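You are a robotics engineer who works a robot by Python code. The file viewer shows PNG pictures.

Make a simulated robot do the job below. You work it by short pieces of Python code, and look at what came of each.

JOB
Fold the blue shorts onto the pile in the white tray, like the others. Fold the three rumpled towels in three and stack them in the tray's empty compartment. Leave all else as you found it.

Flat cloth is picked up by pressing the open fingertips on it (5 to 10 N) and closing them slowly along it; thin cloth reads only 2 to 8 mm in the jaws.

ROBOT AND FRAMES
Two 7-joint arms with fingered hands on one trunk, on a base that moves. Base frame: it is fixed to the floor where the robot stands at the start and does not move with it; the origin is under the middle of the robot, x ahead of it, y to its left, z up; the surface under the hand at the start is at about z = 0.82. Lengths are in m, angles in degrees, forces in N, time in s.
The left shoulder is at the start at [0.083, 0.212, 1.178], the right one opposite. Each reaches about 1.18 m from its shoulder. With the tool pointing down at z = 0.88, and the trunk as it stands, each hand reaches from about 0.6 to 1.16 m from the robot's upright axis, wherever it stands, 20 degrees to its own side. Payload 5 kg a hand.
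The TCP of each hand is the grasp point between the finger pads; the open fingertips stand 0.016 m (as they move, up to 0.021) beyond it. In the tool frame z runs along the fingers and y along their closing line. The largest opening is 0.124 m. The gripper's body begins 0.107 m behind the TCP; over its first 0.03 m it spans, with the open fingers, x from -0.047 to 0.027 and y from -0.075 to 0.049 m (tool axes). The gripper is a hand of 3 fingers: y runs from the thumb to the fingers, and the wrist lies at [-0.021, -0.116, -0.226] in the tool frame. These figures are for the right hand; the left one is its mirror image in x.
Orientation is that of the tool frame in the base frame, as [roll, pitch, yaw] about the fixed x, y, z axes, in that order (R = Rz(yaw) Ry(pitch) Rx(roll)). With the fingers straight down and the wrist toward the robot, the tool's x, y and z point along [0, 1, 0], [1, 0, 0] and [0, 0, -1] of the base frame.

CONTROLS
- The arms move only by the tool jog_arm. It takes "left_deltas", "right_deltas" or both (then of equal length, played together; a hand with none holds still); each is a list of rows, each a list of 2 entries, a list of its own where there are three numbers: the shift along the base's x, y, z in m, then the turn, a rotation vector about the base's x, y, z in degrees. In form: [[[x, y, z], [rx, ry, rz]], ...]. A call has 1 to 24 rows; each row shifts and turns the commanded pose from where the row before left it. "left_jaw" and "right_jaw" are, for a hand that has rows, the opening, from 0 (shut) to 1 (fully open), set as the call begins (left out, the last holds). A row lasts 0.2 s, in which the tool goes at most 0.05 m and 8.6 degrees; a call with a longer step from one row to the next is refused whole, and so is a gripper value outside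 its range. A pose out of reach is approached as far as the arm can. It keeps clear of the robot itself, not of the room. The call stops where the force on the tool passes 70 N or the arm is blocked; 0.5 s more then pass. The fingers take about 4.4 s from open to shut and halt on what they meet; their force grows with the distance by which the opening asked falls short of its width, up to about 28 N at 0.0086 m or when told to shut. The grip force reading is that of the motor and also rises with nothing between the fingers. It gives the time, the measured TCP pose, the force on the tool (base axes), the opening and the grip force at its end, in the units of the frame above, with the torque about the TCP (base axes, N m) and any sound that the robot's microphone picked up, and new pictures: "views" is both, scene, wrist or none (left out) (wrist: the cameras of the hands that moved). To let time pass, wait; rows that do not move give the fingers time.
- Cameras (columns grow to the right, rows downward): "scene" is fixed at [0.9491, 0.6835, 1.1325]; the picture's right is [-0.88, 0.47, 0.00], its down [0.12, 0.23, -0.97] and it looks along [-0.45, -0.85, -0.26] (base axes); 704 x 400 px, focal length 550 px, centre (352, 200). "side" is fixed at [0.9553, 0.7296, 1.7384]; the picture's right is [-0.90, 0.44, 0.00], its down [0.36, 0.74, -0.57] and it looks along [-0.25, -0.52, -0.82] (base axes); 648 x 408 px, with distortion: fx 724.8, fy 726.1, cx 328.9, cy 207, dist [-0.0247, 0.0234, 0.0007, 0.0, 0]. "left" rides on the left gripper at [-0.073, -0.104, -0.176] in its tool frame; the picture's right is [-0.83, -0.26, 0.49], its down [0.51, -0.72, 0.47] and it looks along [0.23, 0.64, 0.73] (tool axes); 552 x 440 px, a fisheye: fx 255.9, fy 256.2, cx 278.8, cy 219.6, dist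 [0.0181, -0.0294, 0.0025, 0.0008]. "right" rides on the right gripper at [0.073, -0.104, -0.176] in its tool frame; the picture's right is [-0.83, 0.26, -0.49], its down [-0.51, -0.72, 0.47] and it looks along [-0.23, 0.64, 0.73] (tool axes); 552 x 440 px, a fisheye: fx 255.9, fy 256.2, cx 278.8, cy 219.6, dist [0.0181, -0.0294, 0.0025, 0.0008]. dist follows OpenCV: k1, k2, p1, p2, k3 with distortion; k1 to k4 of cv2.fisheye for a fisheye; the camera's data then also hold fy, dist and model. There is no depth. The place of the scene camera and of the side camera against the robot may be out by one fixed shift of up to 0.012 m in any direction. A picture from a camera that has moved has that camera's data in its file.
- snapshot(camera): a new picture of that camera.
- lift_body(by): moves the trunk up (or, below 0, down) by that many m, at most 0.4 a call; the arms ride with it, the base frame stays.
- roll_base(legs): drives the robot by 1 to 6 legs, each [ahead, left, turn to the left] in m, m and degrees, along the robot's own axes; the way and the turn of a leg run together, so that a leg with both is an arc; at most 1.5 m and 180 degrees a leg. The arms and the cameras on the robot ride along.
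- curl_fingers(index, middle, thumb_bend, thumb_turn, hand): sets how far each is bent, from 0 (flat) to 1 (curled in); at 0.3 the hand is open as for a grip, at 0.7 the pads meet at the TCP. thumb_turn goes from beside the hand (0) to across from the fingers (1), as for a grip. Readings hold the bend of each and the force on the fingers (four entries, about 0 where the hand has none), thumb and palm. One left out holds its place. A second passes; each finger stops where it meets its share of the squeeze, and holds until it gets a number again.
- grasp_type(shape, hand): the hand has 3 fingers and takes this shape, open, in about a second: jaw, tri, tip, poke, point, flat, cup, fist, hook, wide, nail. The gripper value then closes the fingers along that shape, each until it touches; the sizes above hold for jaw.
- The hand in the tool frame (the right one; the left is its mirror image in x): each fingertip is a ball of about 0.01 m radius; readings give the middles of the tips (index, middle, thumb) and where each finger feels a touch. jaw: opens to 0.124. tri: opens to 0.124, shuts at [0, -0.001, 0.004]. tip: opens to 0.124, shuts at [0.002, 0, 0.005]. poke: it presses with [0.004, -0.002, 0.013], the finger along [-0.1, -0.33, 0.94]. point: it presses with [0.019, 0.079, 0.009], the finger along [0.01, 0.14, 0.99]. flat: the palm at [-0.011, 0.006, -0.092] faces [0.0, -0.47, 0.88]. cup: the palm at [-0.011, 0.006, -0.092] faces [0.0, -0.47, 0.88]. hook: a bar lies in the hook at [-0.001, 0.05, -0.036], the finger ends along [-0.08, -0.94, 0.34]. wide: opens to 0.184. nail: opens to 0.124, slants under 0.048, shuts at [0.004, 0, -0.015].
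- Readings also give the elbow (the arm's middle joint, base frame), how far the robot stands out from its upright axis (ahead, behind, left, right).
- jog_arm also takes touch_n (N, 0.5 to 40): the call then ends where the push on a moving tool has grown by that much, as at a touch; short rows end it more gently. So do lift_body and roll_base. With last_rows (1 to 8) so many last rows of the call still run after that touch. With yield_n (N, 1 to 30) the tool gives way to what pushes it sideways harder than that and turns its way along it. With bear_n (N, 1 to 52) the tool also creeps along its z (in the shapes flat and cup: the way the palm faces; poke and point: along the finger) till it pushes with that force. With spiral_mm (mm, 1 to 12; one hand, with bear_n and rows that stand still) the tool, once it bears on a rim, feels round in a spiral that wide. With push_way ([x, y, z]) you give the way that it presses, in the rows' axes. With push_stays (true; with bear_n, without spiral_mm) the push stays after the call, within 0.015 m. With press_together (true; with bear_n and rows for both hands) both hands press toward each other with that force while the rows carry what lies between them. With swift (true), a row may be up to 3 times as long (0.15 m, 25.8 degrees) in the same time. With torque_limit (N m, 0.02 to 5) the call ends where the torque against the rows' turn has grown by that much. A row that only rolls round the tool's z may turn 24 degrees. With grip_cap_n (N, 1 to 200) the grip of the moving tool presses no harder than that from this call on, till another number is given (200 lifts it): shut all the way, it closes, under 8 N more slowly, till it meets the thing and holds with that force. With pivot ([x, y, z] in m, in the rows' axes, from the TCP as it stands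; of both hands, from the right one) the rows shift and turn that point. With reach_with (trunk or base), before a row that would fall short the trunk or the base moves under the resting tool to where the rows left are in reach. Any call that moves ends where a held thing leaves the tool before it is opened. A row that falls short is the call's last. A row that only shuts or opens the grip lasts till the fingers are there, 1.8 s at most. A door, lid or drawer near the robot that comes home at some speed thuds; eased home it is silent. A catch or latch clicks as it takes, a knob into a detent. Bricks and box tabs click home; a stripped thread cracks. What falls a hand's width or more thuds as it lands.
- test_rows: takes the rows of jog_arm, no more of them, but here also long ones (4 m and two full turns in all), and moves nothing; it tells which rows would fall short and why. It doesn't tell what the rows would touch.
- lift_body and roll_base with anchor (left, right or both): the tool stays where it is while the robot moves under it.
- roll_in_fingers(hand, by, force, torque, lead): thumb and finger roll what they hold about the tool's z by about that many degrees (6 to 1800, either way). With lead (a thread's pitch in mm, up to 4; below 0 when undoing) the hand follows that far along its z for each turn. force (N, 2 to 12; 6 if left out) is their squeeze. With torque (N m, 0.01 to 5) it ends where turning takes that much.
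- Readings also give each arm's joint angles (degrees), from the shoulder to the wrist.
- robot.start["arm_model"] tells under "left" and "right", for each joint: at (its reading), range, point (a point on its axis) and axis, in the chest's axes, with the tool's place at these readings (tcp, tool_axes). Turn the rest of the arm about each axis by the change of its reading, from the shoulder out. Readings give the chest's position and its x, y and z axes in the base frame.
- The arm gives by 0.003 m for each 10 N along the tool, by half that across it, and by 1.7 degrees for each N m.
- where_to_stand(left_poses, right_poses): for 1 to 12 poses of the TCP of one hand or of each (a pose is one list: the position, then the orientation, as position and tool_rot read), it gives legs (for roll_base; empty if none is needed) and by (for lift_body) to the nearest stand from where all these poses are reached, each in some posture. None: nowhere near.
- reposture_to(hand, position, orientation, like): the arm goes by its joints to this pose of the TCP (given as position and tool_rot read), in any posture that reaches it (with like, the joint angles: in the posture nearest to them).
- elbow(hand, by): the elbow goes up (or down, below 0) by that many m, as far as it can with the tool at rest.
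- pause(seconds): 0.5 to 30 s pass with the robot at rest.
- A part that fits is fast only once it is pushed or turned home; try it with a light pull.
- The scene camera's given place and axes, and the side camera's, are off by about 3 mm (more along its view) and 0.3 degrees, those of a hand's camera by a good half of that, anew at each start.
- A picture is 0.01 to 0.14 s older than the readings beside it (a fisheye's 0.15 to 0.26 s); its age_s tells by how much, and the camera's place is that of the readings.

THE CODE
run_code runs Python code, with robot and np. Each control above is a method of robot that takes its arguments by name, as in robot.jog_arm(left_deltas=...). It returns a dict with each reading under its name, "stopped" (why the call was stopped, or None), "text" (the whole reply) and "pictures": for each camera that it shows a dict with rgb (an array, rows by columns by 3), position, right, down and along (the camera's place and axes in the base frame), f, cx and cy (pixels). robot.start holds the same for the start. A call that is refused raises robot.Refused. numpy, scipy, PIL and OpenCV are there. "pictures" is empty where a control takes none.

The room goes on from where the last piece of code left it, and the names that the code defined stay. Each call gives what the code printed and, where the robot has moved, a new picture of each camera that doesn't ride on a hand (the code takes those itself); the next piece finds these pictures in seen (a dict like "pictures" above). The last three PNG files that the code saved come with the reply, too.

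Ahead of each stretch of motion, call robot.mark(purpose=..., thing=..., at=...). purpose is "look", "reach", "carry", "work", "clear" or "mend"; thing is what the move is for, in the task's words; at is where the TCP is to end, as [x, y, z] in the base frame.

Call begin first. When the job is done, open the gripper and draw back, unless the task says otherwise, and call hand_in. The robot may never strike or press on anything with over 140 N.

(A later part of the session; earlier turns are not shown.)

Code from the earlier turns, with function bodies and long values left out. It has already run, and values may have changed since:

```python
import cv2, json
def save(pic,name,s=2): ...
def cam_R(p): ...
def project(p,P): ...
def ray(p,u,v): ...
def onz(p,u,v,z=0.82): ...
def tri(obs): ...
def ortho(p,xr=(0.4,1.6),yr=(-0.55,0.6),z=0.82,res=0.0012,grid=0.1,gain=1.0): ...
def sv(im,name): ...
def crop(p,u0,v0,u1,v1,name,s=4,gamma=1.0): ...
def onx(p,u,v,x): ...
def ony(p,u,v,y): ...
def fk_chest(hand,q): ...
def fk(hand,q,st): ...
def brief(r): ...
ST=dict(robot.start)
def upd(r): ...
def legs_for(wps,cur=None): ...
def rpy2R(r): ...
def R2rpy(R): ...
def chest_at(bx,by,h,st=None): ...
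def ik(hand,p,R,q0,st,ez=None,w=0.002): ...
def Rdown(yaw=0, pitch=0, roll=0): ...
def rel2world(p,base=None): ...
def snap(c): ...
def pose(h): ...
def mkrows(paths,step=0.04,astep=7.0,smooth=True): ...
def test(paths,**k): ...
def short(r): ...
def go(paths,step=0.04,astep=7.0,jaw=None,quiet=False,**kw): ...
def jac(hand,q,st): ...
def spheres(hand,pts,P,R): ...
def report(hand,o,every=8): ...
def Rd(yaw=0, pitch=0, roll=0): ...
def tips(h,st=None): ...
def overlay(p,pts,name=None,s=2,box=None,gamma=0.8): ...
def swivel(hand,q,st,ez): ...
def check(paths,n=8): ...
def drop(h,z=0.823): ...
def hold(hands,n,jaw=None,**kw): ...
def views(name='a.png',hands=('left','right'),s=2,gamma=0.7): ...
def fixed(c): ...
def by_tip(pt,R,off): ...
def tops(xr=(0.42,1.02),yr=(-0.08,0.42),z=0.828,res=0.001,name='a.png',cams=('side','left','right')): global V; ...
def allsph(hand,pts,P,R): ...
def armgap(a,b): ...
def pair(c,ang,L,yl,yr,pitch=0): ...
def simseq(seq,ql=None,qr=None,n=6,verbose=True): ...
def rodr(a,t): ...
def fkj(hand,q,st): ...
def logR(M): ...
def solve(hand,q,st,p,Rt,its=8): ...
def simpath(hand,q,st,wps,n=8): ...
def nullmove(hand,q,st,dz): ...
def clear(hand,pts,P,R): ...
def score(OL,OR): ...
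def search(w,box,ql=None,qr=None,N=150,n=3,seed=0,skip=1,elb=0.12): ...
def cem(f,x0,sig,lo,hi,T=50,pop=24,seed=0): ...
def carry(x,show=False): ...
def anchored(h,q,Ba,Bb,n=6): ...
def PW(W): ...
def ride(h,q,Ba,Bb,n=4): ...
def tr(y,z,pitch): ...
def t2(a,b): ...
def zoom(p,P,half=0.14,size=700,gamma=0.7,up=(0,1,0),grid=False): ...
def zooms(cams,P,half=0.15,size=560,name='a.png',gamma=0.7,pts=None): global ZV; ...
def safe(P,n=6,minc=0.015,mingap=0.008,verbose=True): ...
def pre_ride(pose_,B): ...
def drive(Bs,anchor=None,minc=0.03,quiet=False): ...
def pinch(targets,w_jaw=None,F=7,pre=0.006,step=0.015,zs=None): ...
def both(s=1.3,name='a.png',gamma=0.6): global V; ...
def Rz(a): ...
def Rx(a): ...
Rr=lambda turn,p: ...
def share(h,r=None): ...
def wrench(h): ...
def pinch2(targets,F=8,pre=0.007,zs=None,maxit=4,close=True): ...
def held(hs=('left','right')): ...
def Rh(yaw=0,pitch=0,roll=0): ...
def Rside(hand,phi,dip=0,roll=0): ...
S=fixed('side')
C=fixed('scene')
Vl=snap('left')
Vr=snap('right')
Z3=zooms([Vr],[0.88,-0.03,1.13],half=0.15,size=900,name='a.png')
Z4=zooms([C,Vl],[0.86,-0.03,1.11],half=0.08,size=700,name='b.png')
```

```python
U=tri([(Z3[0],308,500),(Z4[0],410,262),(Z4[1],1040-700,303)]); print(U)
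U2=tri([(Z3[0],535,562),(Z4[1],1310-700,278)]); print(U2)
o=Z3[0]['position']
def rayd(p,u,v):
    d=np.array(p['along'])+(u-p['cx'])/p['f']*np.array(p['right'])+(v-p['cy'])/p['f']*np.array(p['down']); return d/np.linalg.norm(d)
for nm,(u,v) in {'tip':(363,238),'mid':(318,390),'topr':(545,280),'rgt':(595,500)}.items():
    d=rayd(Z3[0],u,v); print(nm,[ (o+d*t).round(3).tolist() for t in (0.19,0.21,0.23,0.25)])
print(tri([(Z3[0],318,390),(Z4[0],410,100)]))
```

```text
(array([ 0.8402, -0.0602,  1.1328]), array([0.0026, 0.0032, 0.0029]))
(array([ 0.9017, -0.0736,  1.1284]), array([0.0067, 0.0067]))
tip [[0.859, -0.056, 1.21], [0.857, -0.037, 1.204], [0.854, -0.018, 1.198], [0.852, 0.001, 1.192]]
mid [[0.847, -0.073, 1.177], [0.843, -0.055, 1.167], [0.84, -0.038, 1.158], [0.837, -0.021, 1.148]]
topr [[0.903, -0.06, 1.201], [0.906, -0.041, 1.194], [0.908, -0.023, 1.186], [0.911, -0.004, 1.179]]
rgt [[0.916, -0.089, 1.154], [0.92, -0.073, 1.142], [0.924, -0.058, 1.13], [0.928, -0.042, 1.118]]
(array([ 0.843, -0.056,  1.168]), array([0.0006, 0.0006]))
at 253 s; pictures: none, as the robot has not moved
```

```python
pr,Rr=pose('right')
Gp=np.array([0.862,-0.058,1.158])
def cand(rot,prn,dip,back=0.08):
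    Rn=Rz(rot)@Rr; g=np.array(prn)+Rz(rot)@(Gp-pr); phi=rot-5
    Rl=Rside('left',phi,dip); a=Rl[:,2]
    e=np.array([np.cos(np.radians(phi)),np.sin(np.radians(phi)),0])
    sp=np.array(prn)-e*0.16+[0,0,-0.02]
    W=[((np.array([0.70,-0.13,1.10]),Rside('left',55,50,50)),((pr+prn)/2,Rz(rot/2)@Rr)),
       ((g-a*back,Rl),(prn,Rn)),((g,Rl),(prn,Rn)),((sp,Rside('left',phi,dip+50)),(prn,Rn))]
    return W
for rot,prn,dip in [(40,[0.90,0.0,1.30],15),(50,[0.90,0.0,1.30],15),(30,[0.90,0.0,1.30],15)]:
    print(rot,prn,dip); simseq([(None,cand(rot,np.array(prn),dip))]);
```

```text
40 [0.9, 0.0, 1.3] 15
left maxerr 0.000 min clear post/table/shelf [-0.002 -0.014  0.065]
    [ 0.7  -0.13  1.1 ] [ 61.  60. -15. 139.  38. -66.  67.] elb [ 0.32 -0.59  0.98] [0.03 0.16 0.19]
    [ 0.83 -0.1   1.21] [ 71.  29. -16. 138.  29. -82. 107.] elb [ 0.5  -0.43  0.88] [0.08 0.01 0.2 ]
    [ 0.9  -0.05  1.19] [ 73.  23. -24. 132.  20. -80. 107.] elb [ 0.55 -0.4   0.87] [ 0.1  -0.01  0.17]
    [ 0.77 -0.09  1.28] [ 120.   42.  -47.  116.   63. -112.   95.] elb [ 0.42 -0.36  1.19] [-0.    0.01  0.07]
right maxerr 0.000 min clear post/table/shelf [0.027 0.357 0.03 ]
    [ 0.9  -0.01  1.29] [144.  47. -95. 121.  21. -42.  67.] elb [ 1.47 -0.35  1.31] [0.03 0.36 0.07]
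    [ 0.9 -0.   1.3] [ 149.   49. -103.  111.   31.   -9.   58.] elb [ 1.49 -0.37  1.33] [0.03 0.36 0.03]
    [ 0.9 -0.   1.3] [ 149.   49. -103.  111.   31.   -9.   58.] elb [ 1.49 -0.37  1.33] [0.03 0.38 0.03]
    [ 0.9 -0.   1.3] [ 149.   49. -103.  111.   31.   -9.   58.] elb [ 1.49 -0.37  1.33] [0.03 0.38 0.03]
armgap [0.082 0.106 0.066 0.061]
50 [0.9, 0.0, 1.3] 15
left maxerr 0.000 min clear post/table/shelf [-0.005 -0.027  0.09 ]
    [ 0.7  -0.13  1.1 ] [ 61.  60. -15. 139.  38. -66.  67.] elb [ 0.32 -0.59  0.98] [0.03 0.16 0.19]
    [ 0.85 -0.11  1.21] [ 73.  23. -22. 141.  13. -94. 112.] elb [ 0.55 -0.4   0.87] [ 0.09 -0.01  0.22]
    [ 0.91 -0.05  1.19] [ 74.  18. -29. 133.   5. -89. 112.] elb [ 0.59 -0.39  0.87] [ 0.11 -0.03  0.18]
    [ 0.79 -0.11  1.28] [ 132.   44.  -62.  119.   68. -112.  113.] elb [ 0.41 -0.38  1.27] [-0.01  0.    0.09]
right maxerr 0.000 min clear post/table/shelf [0.027 0.355 0.016]
    [ 0.9  -0.01  1.29] [144.  48. -96. 119.  22. -34.  65.] elb [ 1.48 -0.35  1.31] [0.03 0.36 0.06]
    [ 0.9 -0.   1.3] [ 153.   48. -111.  105.   32.    8.   59.] elb [ 1.48 -0.37  1.35] [0.03 0.36 0.02]
    [ 0.9 -0.   1.3] [ 153.   48. -111.  105.   32.    8.   59.] elb [ 1.48 -0.37  1.35] [0.04 0.38 0.02]
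    [ 0.9 -0.   1.3] [ 153.   48. -111.  105.   32.    8.   59.] elb [ 1.48 -0.37  1.35] [0.04 0.38 0.02]
armgap [0.085 0.106 0.066 0.061]
30 [0.9, 0.0, 1.3] 15
left maxerr 0.000 min clear post/table/shelf [-0.005  0.003  0.035]
    [ 0.7  -0.13  1.1 ] [ 61.  60. -15. 139.  38. -66.  67.] elb [ 0.32 -0.59  0.98] [0.03 0.16 0.19]
    [ 0.82 -0.09  1.21] [ 70.  35. -12. 132.  45. -71.  99.] elb [ 0.46 -0.46  0.89] [0.07 0.04 0.17]
    [ 0.89 -0.05  1.19] [ 73.  27. -20. 128.  35. -71. 101.] elb [ 0.51 -0.42  0.88] [0.08 0.   0.16]
    [ 0.75 -0.07  1.28] [ 110.   37.  -33.  112.   58. -113.   78.] elb [ 0.45 -0.34  1.13] [-0.    0.03  0.03]
right maxerr 0.000 min clear post/table/shelf [0.028 0.359 0.04 ]
    [ 0.9  -0.01  1.29] [144.  45. -95. 122.  21. -50.  68.] elb [ 1.46 -0.34  1.32] [0.03 0.36 0.07]
    [ 0.9 -0.   1.3] [145.  49. -97. 116.  26. -25.  62.] elb [ 1.48 -0.36  1.32] [0.03 0.36 0.04]
    [ 0.9 -0.   1.3] [145.  49. -97. 116.  26. -25.  62.] elb [ 1.48 -0.36  1.32] [0.03 0.36 0.04]
    [ 0.9 -0.   1.3] [145.  49. -97. 116.  26. -25.  62.] elb [ 1.48 -0.36  1.32] [0.03 0.36 0.04]
armgap [0.079 0.106 0.066 0.061]
at 253 s; pictures: none, as the robot has not moved
```

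```python
def chest2(bx,by,h,dz=0):
    s=chest_at(bx,by,h); s['chest position']=s['chest position']+[0,0,dz]; return s
def morph(h,q,A,B,anch,n=8):
    out=[]; q=np.array(q,float); P,R,_,_=fkj(h,q,chest2(*A))
    for t in np.linspace(0,1,n+1)[1:]:
        st=chest2(*(np.array(A)*(1-t)+np.array(B)*t))
        if anch: o=solve(h,q,st,P,R,20); q=o[0]
        else: P_,R_,pts,_=fkj(h,q,st); o=(q,0,pts,P_,R_)
        out.append(o)
    return out
def simW(W,st,ql,qr,n=6,verbose=True):
    ol=simpath('left',ql,st,[a for a,b in W],n); orr=simpath('right',qr,st,[b for a,b in W],n)
    g=np.array([armgap(a,b) for a,b in zip(ol,orr)])
    if verbose: report('left',ol,n); report('right',orr,n); print('armgap',g.reshape(-1,n).min(1).round(3))
    return ol,orr,g
B0=list(ST['robot x, y, heading'])+[0]
def trayW(zs=(1.25,1.1,0.98,0.86),ys=(-0.16,-0.04,-0.15,-0.04),ang=-7):
    return [pair([1.275,y,z],ang,0.21,0,0) for y,z in zip(ys,zs)]
for dz in (0.15,0.25):
    B1=B0[:3]+[dz]; print('==== dz',dz)
    ql=morph('left',ST['left_joint angles'],B0,B1,False)[-1][0]; qr=morph('right',ST['right_joint angles'],B0,B1,True)[-1][0]
    prn=np.array([0.92,-0.04,1.31]); W=cand(35,prn,15)[1:]
    W+=[((prn+[-0.15,-0.10,-0.2],Rside('left',35,15)),W[-1][1]),((prn+[-0.05,-0.04,-0.22],Rside('left',35,15)),W[-1][1]),pair([0.87,-0.08,1.28],15,0.21,0,0,15)]+trayW()
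    simW(W,chest2(*B1),ql,qr);
print(robot.start['text'][:1500])
```

```text
==== dz 0.15
left maxerr 0.000 min clear post/table/shelf [-0.007  0.08   0.054]
    [ 0.84 -0.13  1.22] [ 49.  32. -15. 140.  25. -64. 101.] elb [ 0.49 -0.57  0.95] [0.03 0.17 0.11]
    [ 0.91 -0.09  1.2 ] [ 53.  23. -23. 135.  16. -64. 101.] elb [ 0.55 -0.53  0.93] [0.17 0.12 0.19]
    [ 0.78 -0.12  1.29] [  97.   43.  -38.  129.   52. -110.   92.] elb [ 0.41 -0.39  1.21] [0.03 0.12 0.09]
    [ 0.77 -0.14  1.11] [ 34.  49. -17. 137.  11. -42. 119.] elb [ 0.39 -0.69  1.01] [0.05 0.2  0.11]
    [ 0.87 -0.08  1.09] [ 45.  33. -29. 129.   3. -49. 115.] elb [ 0.48 -0.6   0.94] [0.15 0.14 0.26]
    [ 0.77 -0.11  1.28] [ 103.   41.  -48.  129.   39. -114.   68.] elb [ 0.43 -0.37  1.23] [0.02 0.18 0.08]
    [ 1.17 -0.15  1.25] [ 116.    2.  -67.  104.   51. -109.   77.] elb [ 0.73 -0.24  1.3 ] [-0.01  0.37  0.09]
    [ 1.17 -0.03  1.1 ] [108.   4. -76.  91.  42. -91.  69.] elb [ 0.72 -0.25  1.23] [0.21 0.32 0.05]
    [ 1.17 -0.14  0.98] [ 99.   7. -84. 104.  32. -93.  80.] elb [ 0.7  -0.27  1.15] [0.19 0.2  0.08]
    [ 1.17 -0.03  0.86] [ 95.   4. -87.  82.  29. -75.  74.] elb [ 0.72 -0.28  1.12] [0.19 0.08 0.22]
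right maxerr 0.000 min clear post/table/shelf [-0.02   0.08   0.026]
    [ 0.92 -0.04  1.31] [ 135.   55. -102.  124.   -5.  -22.   82.] elb [ 1.52 -0.38  1.39] [0.02 0.36 0.05]
    [ 0.92 -0.04  1.31] [ 135.   55. -102.  124.   -5.  -22.   82.] elb [ 1.52 -0.38  1.39] [0.03 0.39 0.05]
    [ 0.92 -0.04  1.31] [ 135.   55. -102.  124.   -5.  -22.   82.] elb [ 1.52 -0.38  1.39] [0.03 0.39 0.05]
    [ 0.92 -0.04  1.31] [ 135.   55. -102.  124.   -5.  -22.   82.] elb [ 1.52 -0.38  1.39] [0.03 0.39 0.05]
    [ 0.92 -0.04  1.31] [ 135.   55. -102.  124.   -5.  -22.   82.] elb [ 1.52 -0.38  1.39] [0.03 0.39 0.05]
    [ 0.97 -0.05  1.28] [ 162.   41. -119.  121.   62.  -55.   81.] elb [ 1.44 -0.38  1.56] [0.03 0.41 0.03]
    [ 1.38 -0.17  1.25] [ 168.   90. -117.  126.   75.  -81.   47.] elb [ 1.64 -0.63  1.34] [-0.01  0.47  0.04]
    [ 1.38 -0.05  1.1 ] [ 154.   78. -128.  113.   65.  -57.   54.] elb [ 1.62 -0.54  1.38] [-0.01  0.32  0.08]
    [ 1.38 -0.16  0.98] [ 147.   89. -134.  126.   46.  -54.   63.] elb [ 1.64 -0.63  1.32] [-0.01  0.2   0.11]
    [ 1.38 -0.05  0.86] [ 133.   68. -137.  105.   38.  -37.   81.] elb [ 1.59 -0.47  1.34] [-0.02  0.08  0.23]
armgap [ 0.106  0.067  0.061  0.115  0.173 -0.006 -0.01  -0.006 -0.006 -0.006]
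==== dz 0.25
left maxerr 0.000 min clear post/table/shelf [0.023 0.08  0.054]
    [ 0.84 -0.13  1.22] [ 37.  31. -16. 136.  20. -50.  97.] elb [ 0.5  -0.65  1.02] [0.04 0.25 0.07]
    [ 0.91 -0.09  1.2 ] [ 41.  22. -23. 130.  12. -51.  96.] elb [ 0.57 -0.61  0.99] [0.19 0.21 0.19]
    [ 0.78 -0.12  1.29] [  78.   36.  -28.  132.   37. -110.   83.] elb [ 0.46 -0.42  1.18] [0.07 0.21 0.09]
    [ 0.77 -0.14  1.11] [ 23.  32.  -9. 129.  19. -34.  93.] elb [ 0.5  -0.76  1.02] [0.1  0.21 0.11]
    [ 0.87 -0.08  1.09] [ 32.  18. -18. 122.   9. -37.  91.] elb [ 0.6  -0.69  0.97] [0.19 0.16 0.26]
    [ 0.77 -0.11  1.28] [  81.   34.  -38.  132.   21. -113.   57.] elb [ 0.47 -0.4   1.19] [0.06 0.2  0.08]
    [ 1.17 -0.15  1.25] [ 101.    1.  -66.  107.   36. -110.   71.] elb [ 0.74 -0.26  1.28] [0.02 0.34 0.09]
    [ 1.17 -0.03  1.1 ] [ 95.   3. -72.  89.  29. -89.  64.] elb [ 0.73 -0.28  1.23] [0.22 0.31 0.05]
    [ 1.17 -0.14  0.98] [ 85.   6. -80.  99.  19. -90.  74.] elb [ 0.7  -0.33  1.15] [0.2  0.2  0.08]
    [ 1.17 -0.03  0.86] [ 84.   2. -82.  74.  18. -69.  68.] elb [ 0.74 -0.33  1.14] [0.21 0.08 0.22]
right maxerr 0.000 min clear post/table/shelf [-0.014  0.08   0.026]
    [ 0.92 -0.04  1.31] [ 127.   54. -106.  123.  -29.  -25.   97.] elb [ 1.51 -0.37  1.45] [0.01 0.36 0.05]
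    [ 0.92 -0.04  1.31] [ 127.   54. -106.  123.  -29.  -25.   97.] elb [ 1.51 -0.37  1.45] [0.02 0.39 0.05]
    [ 0.92 -0.04  1.31] [ 127.   54. -106.  123.  -29.  -25.   97.] elb [ 1.51 -0.37  1.45] [0.02 0.39 0.05]
    [ 0.92 -0.04  1.31] [ 127.   54. -106.  123.  -29.  -25.   97.] elb [ 1.51 -0.37  1.45] [0.02 0.39 0.05]
    [ 0.92 -0.04  1.31] [ 127.   54. -106.  123.  -29.  -25.   97.] elb [ 1.51 -0.37  1.45] [0.02 0.39 0.05]
    [ 0.97 -0.05  1.28] [ 154.   40. -123.  124.   48.  -55.   91.] elb [ 1.43 -0.34  1.62] [0.02 0.41 0.03]
    [ 1.38 -0.17  1.25] [ 170.   93. -131.  129.   66.  -73.   49.] elb [ 1.64 -0.65  1.41] [-0.01  0.47  0.04]
    [ 1.38 -0.05  1.1 ] [ 153.   73. -141.  112.   55.  -46.   65.] elb [ 1.61 -0.52  1.49] [-0.01  0.32  0.08]
    [ 1.38 -0.16  0.98] [ 143.   82. -145.  121.   31.  -44.   80.] elb [ 1.63 -0.57  1.44] [-0.01  0.2   0.11]
    [ 1.38 -0.05  0.86] [ 124.   61. -140.   97.   23.  -31.   99.] elb [ 1.56 -0.42  1.41] [-0.01  0.08  0.21]
armgap [ 0.106  0.067  0.061  0.115  0.173 -0.006 -0.01  -0.006 -0.006 -0.006]
time: 0.0
left_position: [0.6769, 0.3436, 0.9132]
left_tool_rot: [179.6, 0.0, 89.8]
left_contact_force: [0.0, 0.0, 0.0]
left_torque: [0.0, 0.0, 0.0]
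left_gripper_width: 0.1235
left_grasp_force: 0.2
left_shape: jaw
left_bend: [0.3, 0.3, 0.3, 0.97]
left_finger forces: [0.0, 0.0, 0.0, 0.0, 0.0, 0.0]
left_fingertips: [[-0.0093, 0.0709, 0.0043], [0.0155, 0.0719, 0.0053], [-0.0002, -0.0716, 0.002]]
left_joint angles: [55.4, 18.7, 9.7, 123.1, 21.9, -110.8, 2.4]
left_elbow: [0.2989, 0.3712, 0.7801]
right_position: [0.6338, -0.284, 1.0053]
right_tool_rot: [-179.7, 0.1, 89.6]
right_contact_force: [0.0, 0.0, 0.0]
right_torque: [0.0, 0.0, 0.0]
right_gripper_width: 0.1239
right_grasp_force: 0.0
right_shape: jaw
right_bend: [0.3, 0.3, 0.3, 0.97]
right_finger forces: [0.0, 0.0, 0.1, 0.0, 0.0, 0.0]
right_fingertips: [[0.0088, 0.0711, 0.0041], [-0.0161, 0.0721, 0.0045], [0.0001, -0.0716, 0.0015]]
right_joint angles: [77.8, 60.8, -30.3, 130.9, -124.0, 95.8, -130.2]
right_elbow: [0.2849, -0.6197, 1.0281]
trunk travel left (down, up): [-0.372, 0.192]
robot x, y, heading: [-0.0003, -0.0011, -0.1]
stands out: [0.77, 0.28, 0.45, 0.72]
chest position: [0.0659, 0.0001, 1.1879]
chest axes: [[0.8535, 0.0, -0.5211], [0.0, 1.0, 0.0], [0.5211, 0.0, 0.8535]]
at 253 s; pictures: none, as the robot has not moved
```

```python
import time
def trayW(toe=12,L=0.22,ang=-7,pit=(10,10,0,10)):
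    return [pair([1.275,y,z],ang,L,-toe,toe,p) for y,z,p in zip((-0.17,-0.04,-0.15,-0.03),(1.22,1.1,0.98,0.86),pit)]
def airW(prn,rot=35,dip=15):
    prn=np.array(prn); W=cand(rot,prn,dip)[1:]
    return W+[((prn+[-0.14,-0.09,-0.19],Rside('left',rot,dip)),W[-1][1]),((prn+[-0.05,-0.04,-0.22],Rside('left',rot,dip)),W[-1][1]),pair(prn+[-0.03,-0.04,-0.05],10,0.22,-12,12,15)]
t0=time.time()
for B1,ez in [([0.956,-0.786,93.3,0.18],1.1),([0.93,-0.86,88,0.18],1.1),([0.93,-0.86,88,0.18],1.0),([1.0,-0.86,88,0.18],1.0)]:
    print('====',B1,ez)
    ql=morph('left',ST['left_joint angles'],B0,B1,False)[-1][0]
    qr=morph('right',ST['right_joint angles'],B0,B1,True)[-1][0]; st=chest2(*B1)
    qr=nullmove('right',qr,st,ez-fkj('right',qr,st)[2][3,2])
    simW(airW([0.92,-0.06,1.31])+trayW(),st,ql,qr,n=4)
print(time.time()-t0)
```

```text
.055]
    [ 0.92 -0.06  1.31] [ 90.  51. -54. 127.  33. -30.  24.] elb [ 1.5  -0.38  1.21] [0.04 0.17 0.07]
    [ 0.92 -0.06  1.31] [ 90.  51. -54. 127.  33. -30.  24.] elb [ 1.5  -0.38  1.21] [0.04 0.27 0.07]
    [ 0.92 -0.06  1.31] [ 90.  51. -54. 127.  33. -30.  24.] elb [ 1.5  -0.38  1.21] [0.04 0.27 0.07]
    [ 0.92 -0.06  1.31] [ 90.  51. -54. 127.  33. -30.  24.] elb [ 1.5  -0.38  1.21] [0.04 0.27 0.07]
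    [ 0.92 -0.06  1.31] [ 90.  51. -54. 127.  33. -30.  24.] elb [ 1.5  -0.38  1.21] [0.04 0.27 0.07]
    [ 1.   -0.08  1.26] [101.  44. -53. 127.  47. -87.  49.] elb [ 1.46 -0.33  1.25] [0.03 0.27 0.06]
    [ 1.38 -0.18  1.22] [ 81. 103. -46. 132.  69. -50.  41.] elb [ 1.64 -0.72  1.44] [-0.01  0.33  0.08]
    [ 1.38 -0.05  1.1 ] [ 76.  83. -49. 116.  54. -50.  40.] elb [ 1.63 -0.59  1.32] [-0.01  0.31  0.12]
    [ 1.38 -0.16  0.98] [ 66.  90. -56. 122.  51. -43.  48.] elb [ 1.64 -0.63  1.35] [-0.01  0.2   0.15]
    [ 1.38 -0.04  0.86] [ 63.  72. -58. 103.  29. -34.  53.] elb [ 1.6  -0.56  1.22] [-0.02  0.07  0.25]
armgap [0.106 0.066 0.06  0.119 0.173 0.05  0.048 0.05  0.05  0.05 ]
==== [0.93, -0.86, 88, 0.18] 1.1
left maxerr 0.000 min clear post/table/shelf [0.053 0.07  0.092]
    [ 0.84 -0.15  1.22] [ 47.  32. -14. 135.  21. -59. 102.] elb [ 0.48 -0.62  0.98] [0.07 0.22 0.14]
    [ 0.91 -0.11  1.2 ] [ 51.  24. -21. 129.  13. -59. 101.] elb [ 0.54 -0.58  0.96] [0.18 0.18 0.21]
    [ 0.78 -0.14  1.29] [  87.   38.  -28.  125.   41. -113.   84.] elb [ 0.46 -0.42  1.17] [0.08 0.17 0.11]
    [ 0.78 -0.15  1.12] [ 33.  33.  -8. 131.  17. -45. 100.] elb [ 0.47 -0.72  0.96] [0.11 0.2  0.14]
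    [ 0.87 -0.1   1.09] [ 40.  22. -17. 123.   7. -46.  99.] elb [ 0.56 -0.66  0.92] [0.19 0.15 0.27]
    [ 0.78 -0.12  1.26] [  92.   43.  -41.  125.   36. -100.   50.] elb [ 0.43 -0.43  1.2 ] [0.07 0.2  0.1 ]
    [ 1.17 -0.16  1.22] [ 100.    6.  -60.  106.   28. -101.   54.] elb [ 0.72 -0.32  1.2 ] [0.05 0.29 0.11]
    [ 1.17 -0.03  1.1 ] [ 96.   6. -63.  87.  24. -81.  48.] elb [ 0.72 -0.33  1.17] [0.21 0.27 0.09]
    [ 1.17 -0.14  0.98] [ 86.   8. -67.  95.  25. -86.  53.] elb [ 0.7  -0.37  1.09] [0.21 0.19 0.12]
    [ 1.17 -0.02  0.86] [ 83.   5. -70.  73.  13. -61.  52.] elb [ 0.72 -0.38  1.08] [0.22 0.07 0.23]
right maxerr 0.000 min clear post/table/shelf [0.004 0.07  0.055]
    [ 0.92 -0.06  1.31] [100.  44. -63. 113.  45. -20.  13.] elb [ 1.47 -0.45  1.24] [0.12 0.21 0.07]
    [ 0.92 -0.06  1.31] [100.  44. -63. 113.  45. -20.  13.] elb [ 1.47 -0.45  1.24] [0.12 0.33 0.07]
    [ 0.92 -0.06  1.31] [100.  44. -63. 113.  45. -20.  13.] elb [ 1.47 -0.45  1.24] [0.12 0.33 0.07]
    [ 0.92 -0.06  1.31] [100.  44. -63. 113.  45. -20.  13.] elb [ 1.47 -0.45  1.24] [0.12 0.33 0.07]
    [ 0.92 -0.06  1.31] [100.  44. -63. 113.  45. -20.  13.] elb [ 1.47 -0.45  1.24] [0.12 0.33 0.07]
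    [ 1.   -0.08  1.26] [106.  39. -59. 114.  49. -78.  42.] elb [ 1.44 -0.41  1.27] [0.1  0.32 0.06]
    [ 1.38 -0.18  1.22] [ 92.  83. -50. 119.  67. -61.  32.] elb [ 1.62 -0.72  1.34] [0.01 0.37 0.08]
    [ 1.38 -0.05  1.1 ] [ 88.  67. -55. 101.  57. -54.  27.] elb [ 1.58 -0.61  1.26] [0.   0.31 0.12]
    [ 1.38 -0.16  0.98] [ 78.  74. -59. 108.  57. -50.  33.] elb [ 1.6  -0.67  1.27] [0.02 0.2  0.15]
    [ 1.38 -0.04  0.86] [ 75.  59. -61.  88.  42. -35.  33.] elb [ 1.55 -0.6   1.17] [0.01 0.07 0.25]
armgap [0.106 0.066 0.06  0.119 0.173 0.05  0.048 0.05  0.05  0.05 ]
==== [0.93, -0.86, 88, 0.18] 1.0
left maxerr 0.000 min clear post/table/shelf [0.053 0.07  0.092]
    [ 0.84 -0.15  1.22] [ 47.  32. -14. 135.  21. -59. 102.] elb [ 0.48 -0.62  0.98] [0.07 0.22 0.14]
    [ 0.91 -0.11  1.2 ] [ 51.  24. -21. 129.  13. -59. 101.] elb [ 0.54 -0.58  0.96] [0.18 0.18 0.21]
    [ 0.78 -0.14  1.29] [  87.   38.  -28.  125.   41. -113.   84.] elb [ 0.46 -0.42  1.17] [0.08 0.17 0.11]
    [ 0.78 -0.15  1.12] [ 33.  33.  -8. 131.  17. -45. 100.] elb [ 0.47 -0.72  0.96] [0.11 0.2  0.14]
    [ 0.87 -0.1   1.09] [ 40.  22. -17. 123.   7. -46.  99.] elb [ 0.56 -0.66  0.92] [0.19 0.15 0.27]
    [ 0.78 -0.12  1.26] [  92.   43.  -41.  125.   36. -100.   50.] elb [ 0.43 -0.43  1.2 ] [0.07 0.2  0.1 ]
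    [ 1.17 -0.16  1.22] [ 100.    6.  -60.  106.   28. -101.   54.] elb [ 0.72 -0.32  1.2 ] [0.05 0.29 0.11]
    [ 1.17 -0.03  1.1 ] [ 96.   6. -63.  87.  24. -81.  48.] elb [ 0.72 -0.33  1.17] [0.21 0.27 0.09]
    [ 1.17 -0.14  0.98] [ 86.   8. -67.  95.  25. -86.  53.] elb [ 0.7  -0.37  1.09] [0.21 0.19 0.12]
    [ 1.17 -0.02  0.86] [ 83.   5. -70.  73.  13. -61.  52.] elb [ 0.72 -0.38  1.08] [0.22 0.07 0.23]
right maxerr 0.000 min clear post/table/shelf [0.023 0.07  0.055]
    [ 0.92 -0.06  1.31] [ 79.  30. -34. 113.  57. -39. -16.] elb [ 1.38 -0.46  1.1 ] [0.17 0.14 0.07]
    [ 0.92 -0.06  1.31] [ 79.  30. -34. 113.  57. -39. -16.] elb [ 1.38 -0.46  1.1 ] [0.17 0.21 0.07]
    [ 0.92 -0.06  1.31] [ 79.  30. -34. 113.  57. -39. -16.] elb [ 1.38 -0.46  1.1 ] [0.17 0.21 0.07]
    [ 0.92 -0.06  1.31] [ 79.  30. -34. 113.  57. -39. -16.] elb [ 1.38 -0.46  1.1 ] [0.17 0.21 0.07]
    [ 0.92 -0.06  1.31] [ 79.  30. -34. 113.  57. -39. -16.] elb [ 1.38 -0.46  1.1 ] [0.17 0.21 0.07]
    [ 1.   -0.08  1.26] [ 88.  25. -35. 114.  38. -93.  26.] elb [ 1.34 -0.41  1.14] [0.17 0.2  0.06]
    [ 1.38 -0.18  1.22] [ 59.  60.  -1. 119.  57. -84.  19.] elb [ 1.56 -0.66  1.16] [0.07 0.23 0.08]
    [ 1.38 -0.05  1.1 ] [ 65.  48. -14. 101.  46. -73.  11.] elb [ 1.5  -0.59  1.11] [0.02 0.26 0.12]
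    [ 1.38 -0.16  0.98] [ 47.  54. -10. 108.  49. -72.  15.] elb [ 1.53 -0.69  1.09] [0.03 0.2  0.15]
    [ 1.38 -0.04  0.86] [ 52.  41. -17.  88.  38. -51.   5.] elb [ 1.46 -0.63  1.03] [0.04 0.07 0.25]
armgap [0.106 0.066 0.06  0.119 0.173 0.05  0.048 0.05  0.05  0.05 ]
==== [1.0, -0.86, 88, 0.18] 1.0
left maxerr 0.000 min clear post/table/shelf [0.093 0.07  0.092]
    [ 0.84 -0.15  1.22] [ 42.  39.  -5. 134.  31. -53.  98.] elb [ 0.5  -0.66  1.  ] [0.12 0.25 0.14]
    [ 0.91 -0.11  1.2 ] [ 48.  30. -14. 129.  22. -55.  98.] elb [ 0.56 -0.61  0.97] [0.2  0.2  0.21]
    [ 0.78 -0.14  1.29] [  85.   47.  -25.  125.   48. -106.   82.] elb [ 0.46 -0.47  1.19] [0.11 0.21 0.11]
    [ 0.78 -0.15  1.12] [ 28.  38.  -0. 129.  27. -40.  96.] elb [ 0.5  -0.74  0.98] [0.12 0.21 0.14]
    [ 0.87 -0.1   1.09] [ 37.  27. -10. 123.  16. -43.  95.] elb [ 0.58 -0.68  0.94] [0.2  0.16 0.27]
    [ 0.78 -0.12  1.26] [ 89.  52. -37. 125.  42. -94.  47.] elb [ 0.44 -0.48  1.22] [0.1  0.22 0.1 ]
    [ 1.17 -0.16  1.22] [  98.   14.  -57.  113.   32. -101.   53.] elb [ 0.73 -0.33  1.19] [0.09 0.29 0.11]
    [ 1.17 -0.03  1.1 ] [ 94.  14. -61.  94.  27. -81.  46.] elb [ 0.72 -0.34  1.16] [0.22 0.26 0.09]
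    [ 1.17 -0.14  0.98] [ 84.  16. -65. 102.  27. -85.  52.] elb [ 0.71 -0.38  1.09] [0.22 0.19 0.12]
    [ 1.17 -0.02  0.86] [ 81.  13. -68.  80.  14. -60.  50.] elb [ 0.73 -0.4   1.07] [0.23 0.07 0.23]
right maxerr 0.000 min clear post/table/shelf [0.017 0.07  0.055]
    [ 0.92 -0.06  1.31] [ 80.  21. -35. 112.  48. -43. -13.] elb [ 1.38 -0.43  1.08] [0.15 0.13 0.07]
    [ 0.92 -0.06  1.31] [ 80.  21. -35. 112.  48. -43. -13.] elb [ 1.38 -0.43  1.08] [0.15 0.18 0.07]
    [ 0.92 -0.06  1.31] [ 80.  21. -35. 112.  48. -43. -13.] elb [ 1.38 -0.43  1.08] [0.15 0.18 0.07]
    [ 0.92 -0.06  1.31] [ 80.  21. -35. 112.  48. -43. -13.] elb [ 1.38 -0.43  1.08] [0.15 0.18 0.07]
    [ 0.92 -0.06  1.31] [ 80.  21. -35. 112.  48. -43. -13.] elb [ 1.38 -0.43  1.08] [0.15 0.18 0.07]
    [ 1.   -0.08  1.26] [ 87.  14. -34. 112.  29. -97.  24.] elb [ 1.33 -0.39  1.12] [0.16 0.17 0.06]
    [ 1.38 -0.18  1.22] [ 63.  45.  -1. 124.  47. -98.  19.] elb [ 1.56 -0.59  1.09] [0.07 0.19 0.08]
    [ 1.38 -0.05  1.1 ] [ 64.  38. -11. 105.  36. -81.  11.] elb [ 1.51 -0.56  1.06] [0.02 0.23 0.12]
    [ 1.38 -0.16  0.98] [ 47.  41.  -7. 113.  39. -82.  14.] elb [ 1.53 -0.66  1.02] [0.02 0.2  0.15]
    [ 1.38 -0.04  0.86] [ 51.  32. -13.  92.  29. -58.   6.] elb [ 1.47 -0.63  0.98] [0.04 0.07 0.25]
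armgap [0.071 0.066 0.06  0.119 0.173 0.05  0.048 0.05  0.05  0.05 ]
0.3012857437133789
at 253 s; pictures: none, as the robot has not moved
```

```python
robot.mark(purpose='reach',thing='green towel',at=[0.84,-0.15,1.22])
r=drive([0.95,-0.86,90])
short(r)
o=morph('right',ST['right_joint angles'],list(ST['robot x, y, heading'])+[0],list(ST['robot x, y, heading'])+[0.18],True); report('right',o,4)
o2=morph('left',ST['left_joint angles'],list(ST['robot x, y, heading'])+[0],list(ST['robot x, y, heading'])+[0.18],False); report('left',o2,4)
print([round(armgap(a,b),3) for a,b in zip(o2,o)])
```

```text
left clear [0.033 0.157 0.181] err 0 end [ 0.7  -0.18  1.03]
right clear [0.067 0.358 0.104] err 0 end [ 0.94 -0.09  1.27]
t=255.1 stop=None
 L p[0.7025, -0.1778, 1.0288] rot[179.8, -0.2, -175.4] F[-0.4, 0.7, 0.0] w0.1155 g0.1 ff[0.1, 0.0, 0.0, 0.1, 0.0, 0.0] elb[0.38, -0.5, 1.02] q[86, 51, -35, 125, 50, -103, 52]
 R p[0.938, -0.0911, 1.2697] rot[127.5, 20.2, -168.5] F[0.4, 0.8, -0.3] w0.0000 g27.6 ff[0.0, 0.0, 0.0, 0.0, 0.1, 0.1] elb[1.43, -0.41, 1.33] q[145, 38, -96, 124, 19, -73, 73]
 base [0.9473, -0.8665, 89.7] chest [0.9505, -0.7947, 1.1901]
right maxerr 0.000 min clear post/table/shelf [0.084 0.358 0.157]
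    [ 0.94 -0.09  1.27] [ 138.   38. -101.  127.    8.  -76.   78.] elb [ 1.43 -0.39  1.38] [0.09 0.36 0.16]
    [ 0.94 -0.09  1.27] [ 131.   37. -106.  127.   -2.  -78.   82.] elb [ 1.42 -0.38  1.41] [0.08 0.36 0.16]
left maxerr 0.000 min clear post/table/shelf [0.076 0.19  0.131]
    [ 0.7  -0.18  1.12] [  86.   51.  -35.  125.   50. -103.   52.] elb [ 0.38 -0.5   1.11] [0.08 0.19 0.18]
    [ 0.7  -0.18  1.21] [  86.   51.  -35.  125.   50. -103.   52.] elb [ 0.38 -0.5   1.2 ] [0.08 0.27 0.13]
[np.float64(0.059), np.float64(0.054), np.float64(0.053), np.float64(0.055), np.float64(0.062), np.float64(0.072), np.float64(0.085), np.float64(0.099)]
at 255 s; pictures: scene, side
```

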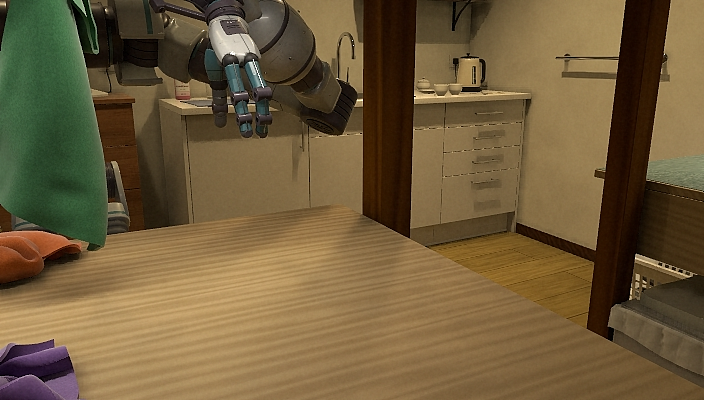

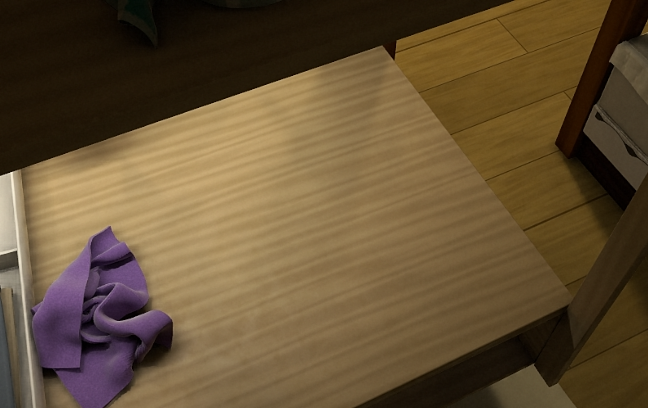

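```python
r=upd(robot.lift_body(by=0.18,anchor='right')); short(r); print(r['chest axes'],r['trunk travel left (down, up)'])
q=np.array(ST['right_joint angles'],float)
for dz in (-0.1,-0.2,-0.3,-0.35):
    qq=nullmove('right',q,ST,dz); P_,R_,pts,_=fkj('right',qq,ST); print(dz,qq.round(0),pts[3].round(2),np.round(clear('right',pts,P_,R_),3))
```

```text
t=262.6 stop=None
 L p[0.7026, -0.179, 1.2086] rot[179.7, -0.5, -175.5] F[-0.3, 0.3, 0.5] w0.1155 g0.0 ff[0.1, 0.1, 0.0, 0.1, 0.0, 0.0] elb[0.42, -0.54, 1.18] q[63, 44, -33, 115, 44, -103, 44]
 R p[0.9383, -0.092, 1.2695] rot[127.6, 20.3, -168.3] F[0.3, 0.4, 0.1] w0.0000 g28.1 ff[0.0, 0.0, 0.0, 0.1, 0.0, 0.1] elb[1.4, -0.44, 1.46] q[114, 34, -113, 117, -2, -70, 89]
 base [0.9473, -0.8666, 89.7] chest [0.9506, -0.8677, 1.3727]
[[0.0015, 0.9863, -0.1648], [-1.0, 0.0015, 0.0], [0.0003, 0.1648, 0.9863]] [-0.554, 0.01]
-0.1 [ 98.  37. -95. 117.  -5. -69.  74.] [ 1.42 -0.44  1.36] [0.133 0.359 0.158]
-0.2 [ 82.  36. -76. 117.  -7. -68.  60.] [ 1.41 -0.46  1.26] [0.146 0.337 0.158]
-0.3 [ 67.  31. -59. 117.  -8. -66.  44.] [ 1.38 -0.48  1.16] [0.184 0.266 0.158]
-0.35 [ 60.  26. -50. 117.  -9. -64.  35.] [ 1.35 -0.49  1.11] [0.216 0.236 0.158]
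at 263 s; pictures: scene, side
```

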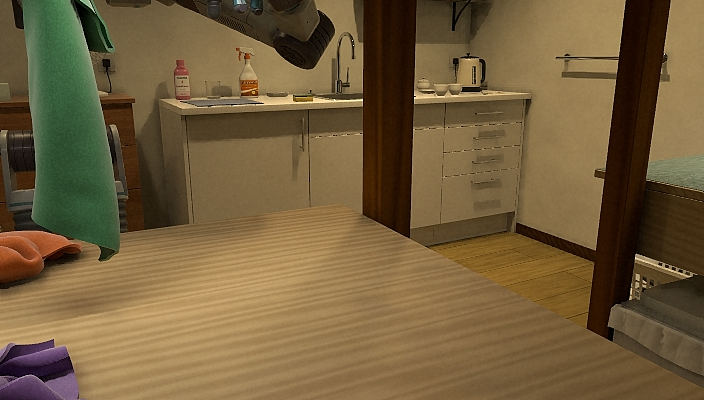

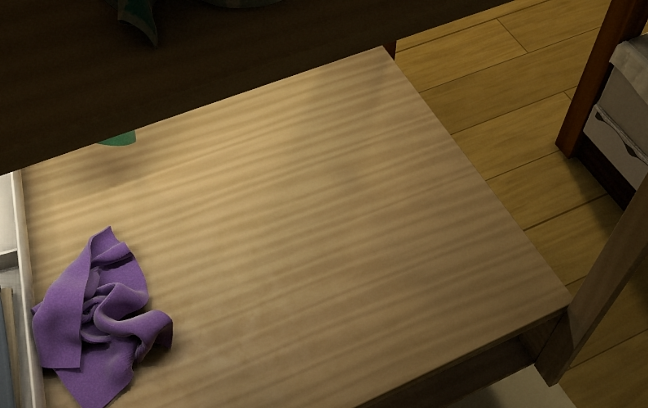

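```python
pr0,Rr0=pr,Rr; pr,Rr=pose('right'); Gp=pr+Rr@Rr0.T@(np.array([0.862,-0.058,1.158])-pr0); print(Gp)
def cand(rot,prn,dip,back=0.08):
    Rn=Rz(rot)@Rr; g=np.array(prn)+Rz(rot)@(Gp-pr); phi=rot-8
    Rl=Rside('left',phi,dip); a=Rl[:,2]
    e=np.array([np.cos(np.radians(phi)),np.sin(np.radians(phi)),0])
    sp=np.array(prn)-e*0.16+[0,0,-0.02]
    return [None,((g-a*back,Rl),(prn,Rn)),((g,Rl),(prn,Rn)),((sp,Rside('left',phi,dip+50)),(prn,Rn))]
def trayW(tl=18,tr=6,L=0.22,ang=-7,pit=(10,10,0,10)):
    return [pair([1.275,y,z],ang,L,-tl,tr,p) for y,z,p in zip((-0.17,-0.04,-0.15,-0.03),(1.22,1.1,0.98,0.86),pit)]
for dz in (-0.25,-0.35):
    print('=====',dz)
    qq=nullmove('right',q,ST,dz)
    simW(airW([0.90,-0.06,1.29],rot=35)+trayW(),ST,ST['left_joint angles'],qq,n=4)
```

```text
[ 0.8984 -0.1287  1.1571]
===== -0.25
left maxerr 0.000 min clear post/table/shelf [0.105 0.07  0.087]
    [ 0.82 -0.15  1.2 ] [ 27.  24.  -7. 121.  36. -54.  80.] elb [ 0.55 -0.68  0.96] [0.11 0.22 0.15]
    [ 0.89 -0.11  1.18] [ 31.  16. -12. 116.  27. -53.  80.] elb [ 0.61 -0.65  0.95] [0.19 0.2  0.22]
    [ 0.76 -0.13  1.27] [  62.   33.  -24.  113.   36. -104.   69.] elb [ 0.49 -0.5   1.15] [0.12 0.22 0.1 ]
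    [ 0.76 -0.15  1.1 ] [ 17.  24.  -4. 118.  29. -43.  80.] elb [ 0.55 -0.76  0.94] [0.13 0.19 0.14]
    [ 0.85 -0.1   1.07] [ 22.  14. -10. 110.  19. -41.  80.] elb [ 0.63 -0.71  0.92] [0.19 0.14 0.28]
    [ 0.76 -0.12  1.24] [ 65.  38. -36. 114.  32. -92.  39.] elb [ 0.46 -0.51  1.17] [0.13 0.2  0.1 ]
    [ 1.17 -0.16  1.22] [ 75.   4. -54.  97.  28. -93.  39.] elb [ 0.73 -0.4   1.19] [0.14 0.28 0.11]
    [ 1.17 -0.03  1.1 ] [ 73.   2. -56.  74.  26. -72.  31.] elb [ 0.75 -0.41  1.17] [0.26 0.27 0.09]
    [ 1.17 -0.14  0.98] [ 62.   5. -59.  84.  26. -78.  36.] elb [ 0.73 -0.45  1.09] [0.28 0.19 0.12]
    [ 1.17 -0.02  0.86] [ 62.  -1. -62.  58.  18. -50.  32.] elb [ 0.78 -0.46  1.09] [0.28 0.07 0.23]
right maxerr 0.000 min clear post/table/shelf [0.007 0.069 0.063]
    [ 0.9  -0.06  1.29] [ 87.  41. -77. 104.  18. -16.  43.] elb [ 1.45 -0.47  1.29] [0.14 0.32 0.09]
    [ 0.9  -0.06  1.29] [ 87.  41. -77. 104.  18. -16.  43.] elb [ 1.45 -0.47  1.29] [0.14 0.35 0.09]
    [ 0.9  -0.06  1.29] [ 87.  41. -77. 104.  18. -16.  43.] elb [ 1.45 -0.47  1.29] [0.14 0.35 0.09]
    [ 0.9  -0.06  1.29] [ 87.  41. -77. 104.  18. -16.  43.] elb [ 1.45 -0.47  1.29] [0.14 0.35 0.09]
    [ 0.9  -0.06  1.29] [ 87.  41. -77. 104.  18. -16.  43.] elb [ 1.45 -0.47  1.29] [0.14 0.35 0.09]
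    [ 0.98 -0.08  1.24] [102.  39. -86. 103.  53. -60.  51.] elb [ 1.43 -0.45  1.39] [0.13 0.38 0.06]
    [ 1.38 -0.18  1.22] [102.  78. -86. 113.  62. -59.  43.] elb [ 1.62 -0.72  1.38] [0.01 0.43 0.09]
    [ 1.38 -0.05  1.1 ] [ 94.  64. -90.  93.  56. -46.  43.] elb [ 1.58 -0.61  1.35] [0.01 0.31 0.12]
    [ 1.38 -0.16  0.98] [ 87.  70. -95. 101.  55. -46.  47.] elb [ 1.6  -0.66  1.32] [0.02 0.2  0.15]
    [ 1.38 -0.04  0.86] [ 77.  56. -94.  79.  38. -29.  58.] elb [ 1.54 -0.57  1.25] [0.01 0.07 0.25]
armgap [0.105 0.066 0.06  0.118 0.163 0.05  0.048 0.051 0.051 0.051]
===== -0.35
left maxerr 0.000 min clear post/table/shelf [0.105 0.07  0.087]
    [ 0.82 -0.15  1.2 ] [ 27.  24.  -7. 121.  36. -54.  80.] elb [ 0.55 -0.68  0.96] [0.11 0.22 0.15]
    [ 0.89 -0.11  1.18] [ 31.  16. -12. 116.  27. -53.  80.] elb [ 0.61 -0.65  0.95] [0.19 0.2  0.22]
    [ 0.76 -0.13  1.27] [  62.   33.  -24.  113.   36. -104.   69.] elb [ 0.49 -0.5   1.15] [0.12 0.22 0.1 ]
    [ 0.76 -0.15  1.1 ] [ 17.  24.  -4. 118.  29. -43.  80.] elb [ 0.55 -0.76  0.94] [0.13 0.19 0.14]
    [ 0.85 -0.1   1.07] [ 22.  14. -10. 110.  19. -41.  80.] elb [ 0.63 -0.71  0.92] [0.19 0.14 0.28]
    [ 0.76 -0.12  1.24] [ 65.  38. -36. 114.  32. -92.  39.] elb [ 0.46 -0.51  1.17] [0.13 0.2  0.1 ]
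    [ 1.17 -0.16  1.22] [ 75.   4. -54.  97.  28. -93.  39.] elb [ 0.73 -0.4   1.19] [0.14 0.28 0.11]
    [ 1.17 -0.03  1.1 ] [ 73.   2. -56.  74.  26. -72.  31.] elb [ 0.75 -0.41  1.17] [0.26 0.27 0.09]
    [ 1.17 -0.14  0.98] [ 62.   5. -59.  84.  26. -78.  36.] elb [ 0.73 -0.45  1.09] [0.28 0.19 0.12]
    [ 1.17 -0.02  0.86] [ 62.  -1. -62.  58.  18. -50.  32.] elb [ 0.78 -0.46  1.09] [0.28 0.07 0.23]
right maxerr 0.000 min clear post/table/shelf [0.011 0.069 0.063]
    [ 0.9  -0.06  1.29] [ 77.  38. -64. 104.  35. -20.  18.] elb [ 1.44 -0.48  1.24] [0.15 0.25 0.09]
    [ 0.9  -0.06  1.29] [ 77.  38. -64. 104.  35. -20.  18.] elb [ 1.44 -0.48  1.24] [0.15 0.33 0.09]
    [ 0.9  -0.06  1.29] [ 77.  38. -64. 104.  35. -20.  18.] elb [ 1.44 -0.48  1.24] [0.15 0.33 0.09]
    [ 0.9  -0.06  1.29] [ 77.  38. -64. 104.  35. -20.  18.] elb [ 1.44 -0.48  1.24] [0.15 0.33 0.09]
    [ 0.9  -0.06  1.29] [ 77.  38. -64. 104.  35. -20.  18.] elb [ 1.44 -0.48  1.24] [0.15 0.33 0.09]
    [ 0.98 -0.08  1.24] [ 84.  34. -61. 103.  46. -73.  39.] elb [ 1.41 -0.45  1.27] [0.14 0.33 0.06]
    [ 1.38 -0.18  1.22] [ 72.  75. -52. 113.  59. -66.  39.] elb [ 1.62 -0.71  1.32] [0.01 0.37 0.09]
    [ 1.38 -0.05  1.1 ] [ 69.  61. -56.  93.  51. -57.  34.] elb [ 1.57 -0.61  1.26] [0.02 0.31 0.12]
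    [ 1.38 -0.16  0.98] [ 59.  68. -59. 101.  52. -55.  39.] elb [ 1.59 -0.68  1.25] [0.03 0.2  0.15]
    [ 1.38 -0.04  0.86] [ 56.  53. -61.  79.  38. -37.  39.] elb [ 1.53 -0.61  1.17] [0.02 0.07 0.25]
armgap [0.105 0.066 0.06  0.118 0.163 0.05  0.048 0.051 0.051 0.051]
at 263 s; pictures: none, as the robot has not moved
```

```python
W=cand(35,np.array([0.90,-0.06,1.29]),15,back=0.09)
P=PW([W[1]])
if safe(P):
    robot.mark(purpose='reach',thing='green towel',at=W[2][0][0].round(3).tolist())
    r=go(P,jaw={'left':0.45})
    time.sleep(1.0)
    C=fixed('scene'); Vl=snap('left'); Vr=snap('right')
    ZV=zooms([C,Vl,Vr],W[2][0][0],half=0.13,size=620)
    both(name='b.png')
```

```text
OK  gap 0.112 | left clr [0.104 0.228 0.142] err 0.000 elbz 0.96 | right clr [0.136 0.36  0.087] err 0.000 elbz 1.41 
t=267.4 stop=None
 L p[0.811, -0.1525, 1.2011] rot[-179.6, 75.0, -152.5] F[1.0, 2.2, -2.8] w0.0555 g0.1 ff[0.0, 0.0, 0.0, 0.1, 0.1, 0.1] elb[0.57, -0.68, 0.96] q[26, 21, -4, 121, 37, -56, 76]
 R p[0.8999, -0.0604, 1.2892] rot[127.7, 20.2, -133.3] F[0.8, 0.4, -0.3] w0.0000 g28.4 ff[0.0, 0.0, 0.0, 0.1, 0.0, 0.0] elb[1.45, -0.47, 1.41] q[106, 41, -103, 103, -26, -17, 100]
 base [0.9473, -0.8667, 89.7] chest [0.9502, -0.8694, 1.3738]
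  + left joints allow a turn about the tool's z of: [350.0, -110.0]
  + right joints allow a turn about the tool's z of: [170.0, -280.0]
at 269 s; pictures: scene, side, a.png, b.png
```

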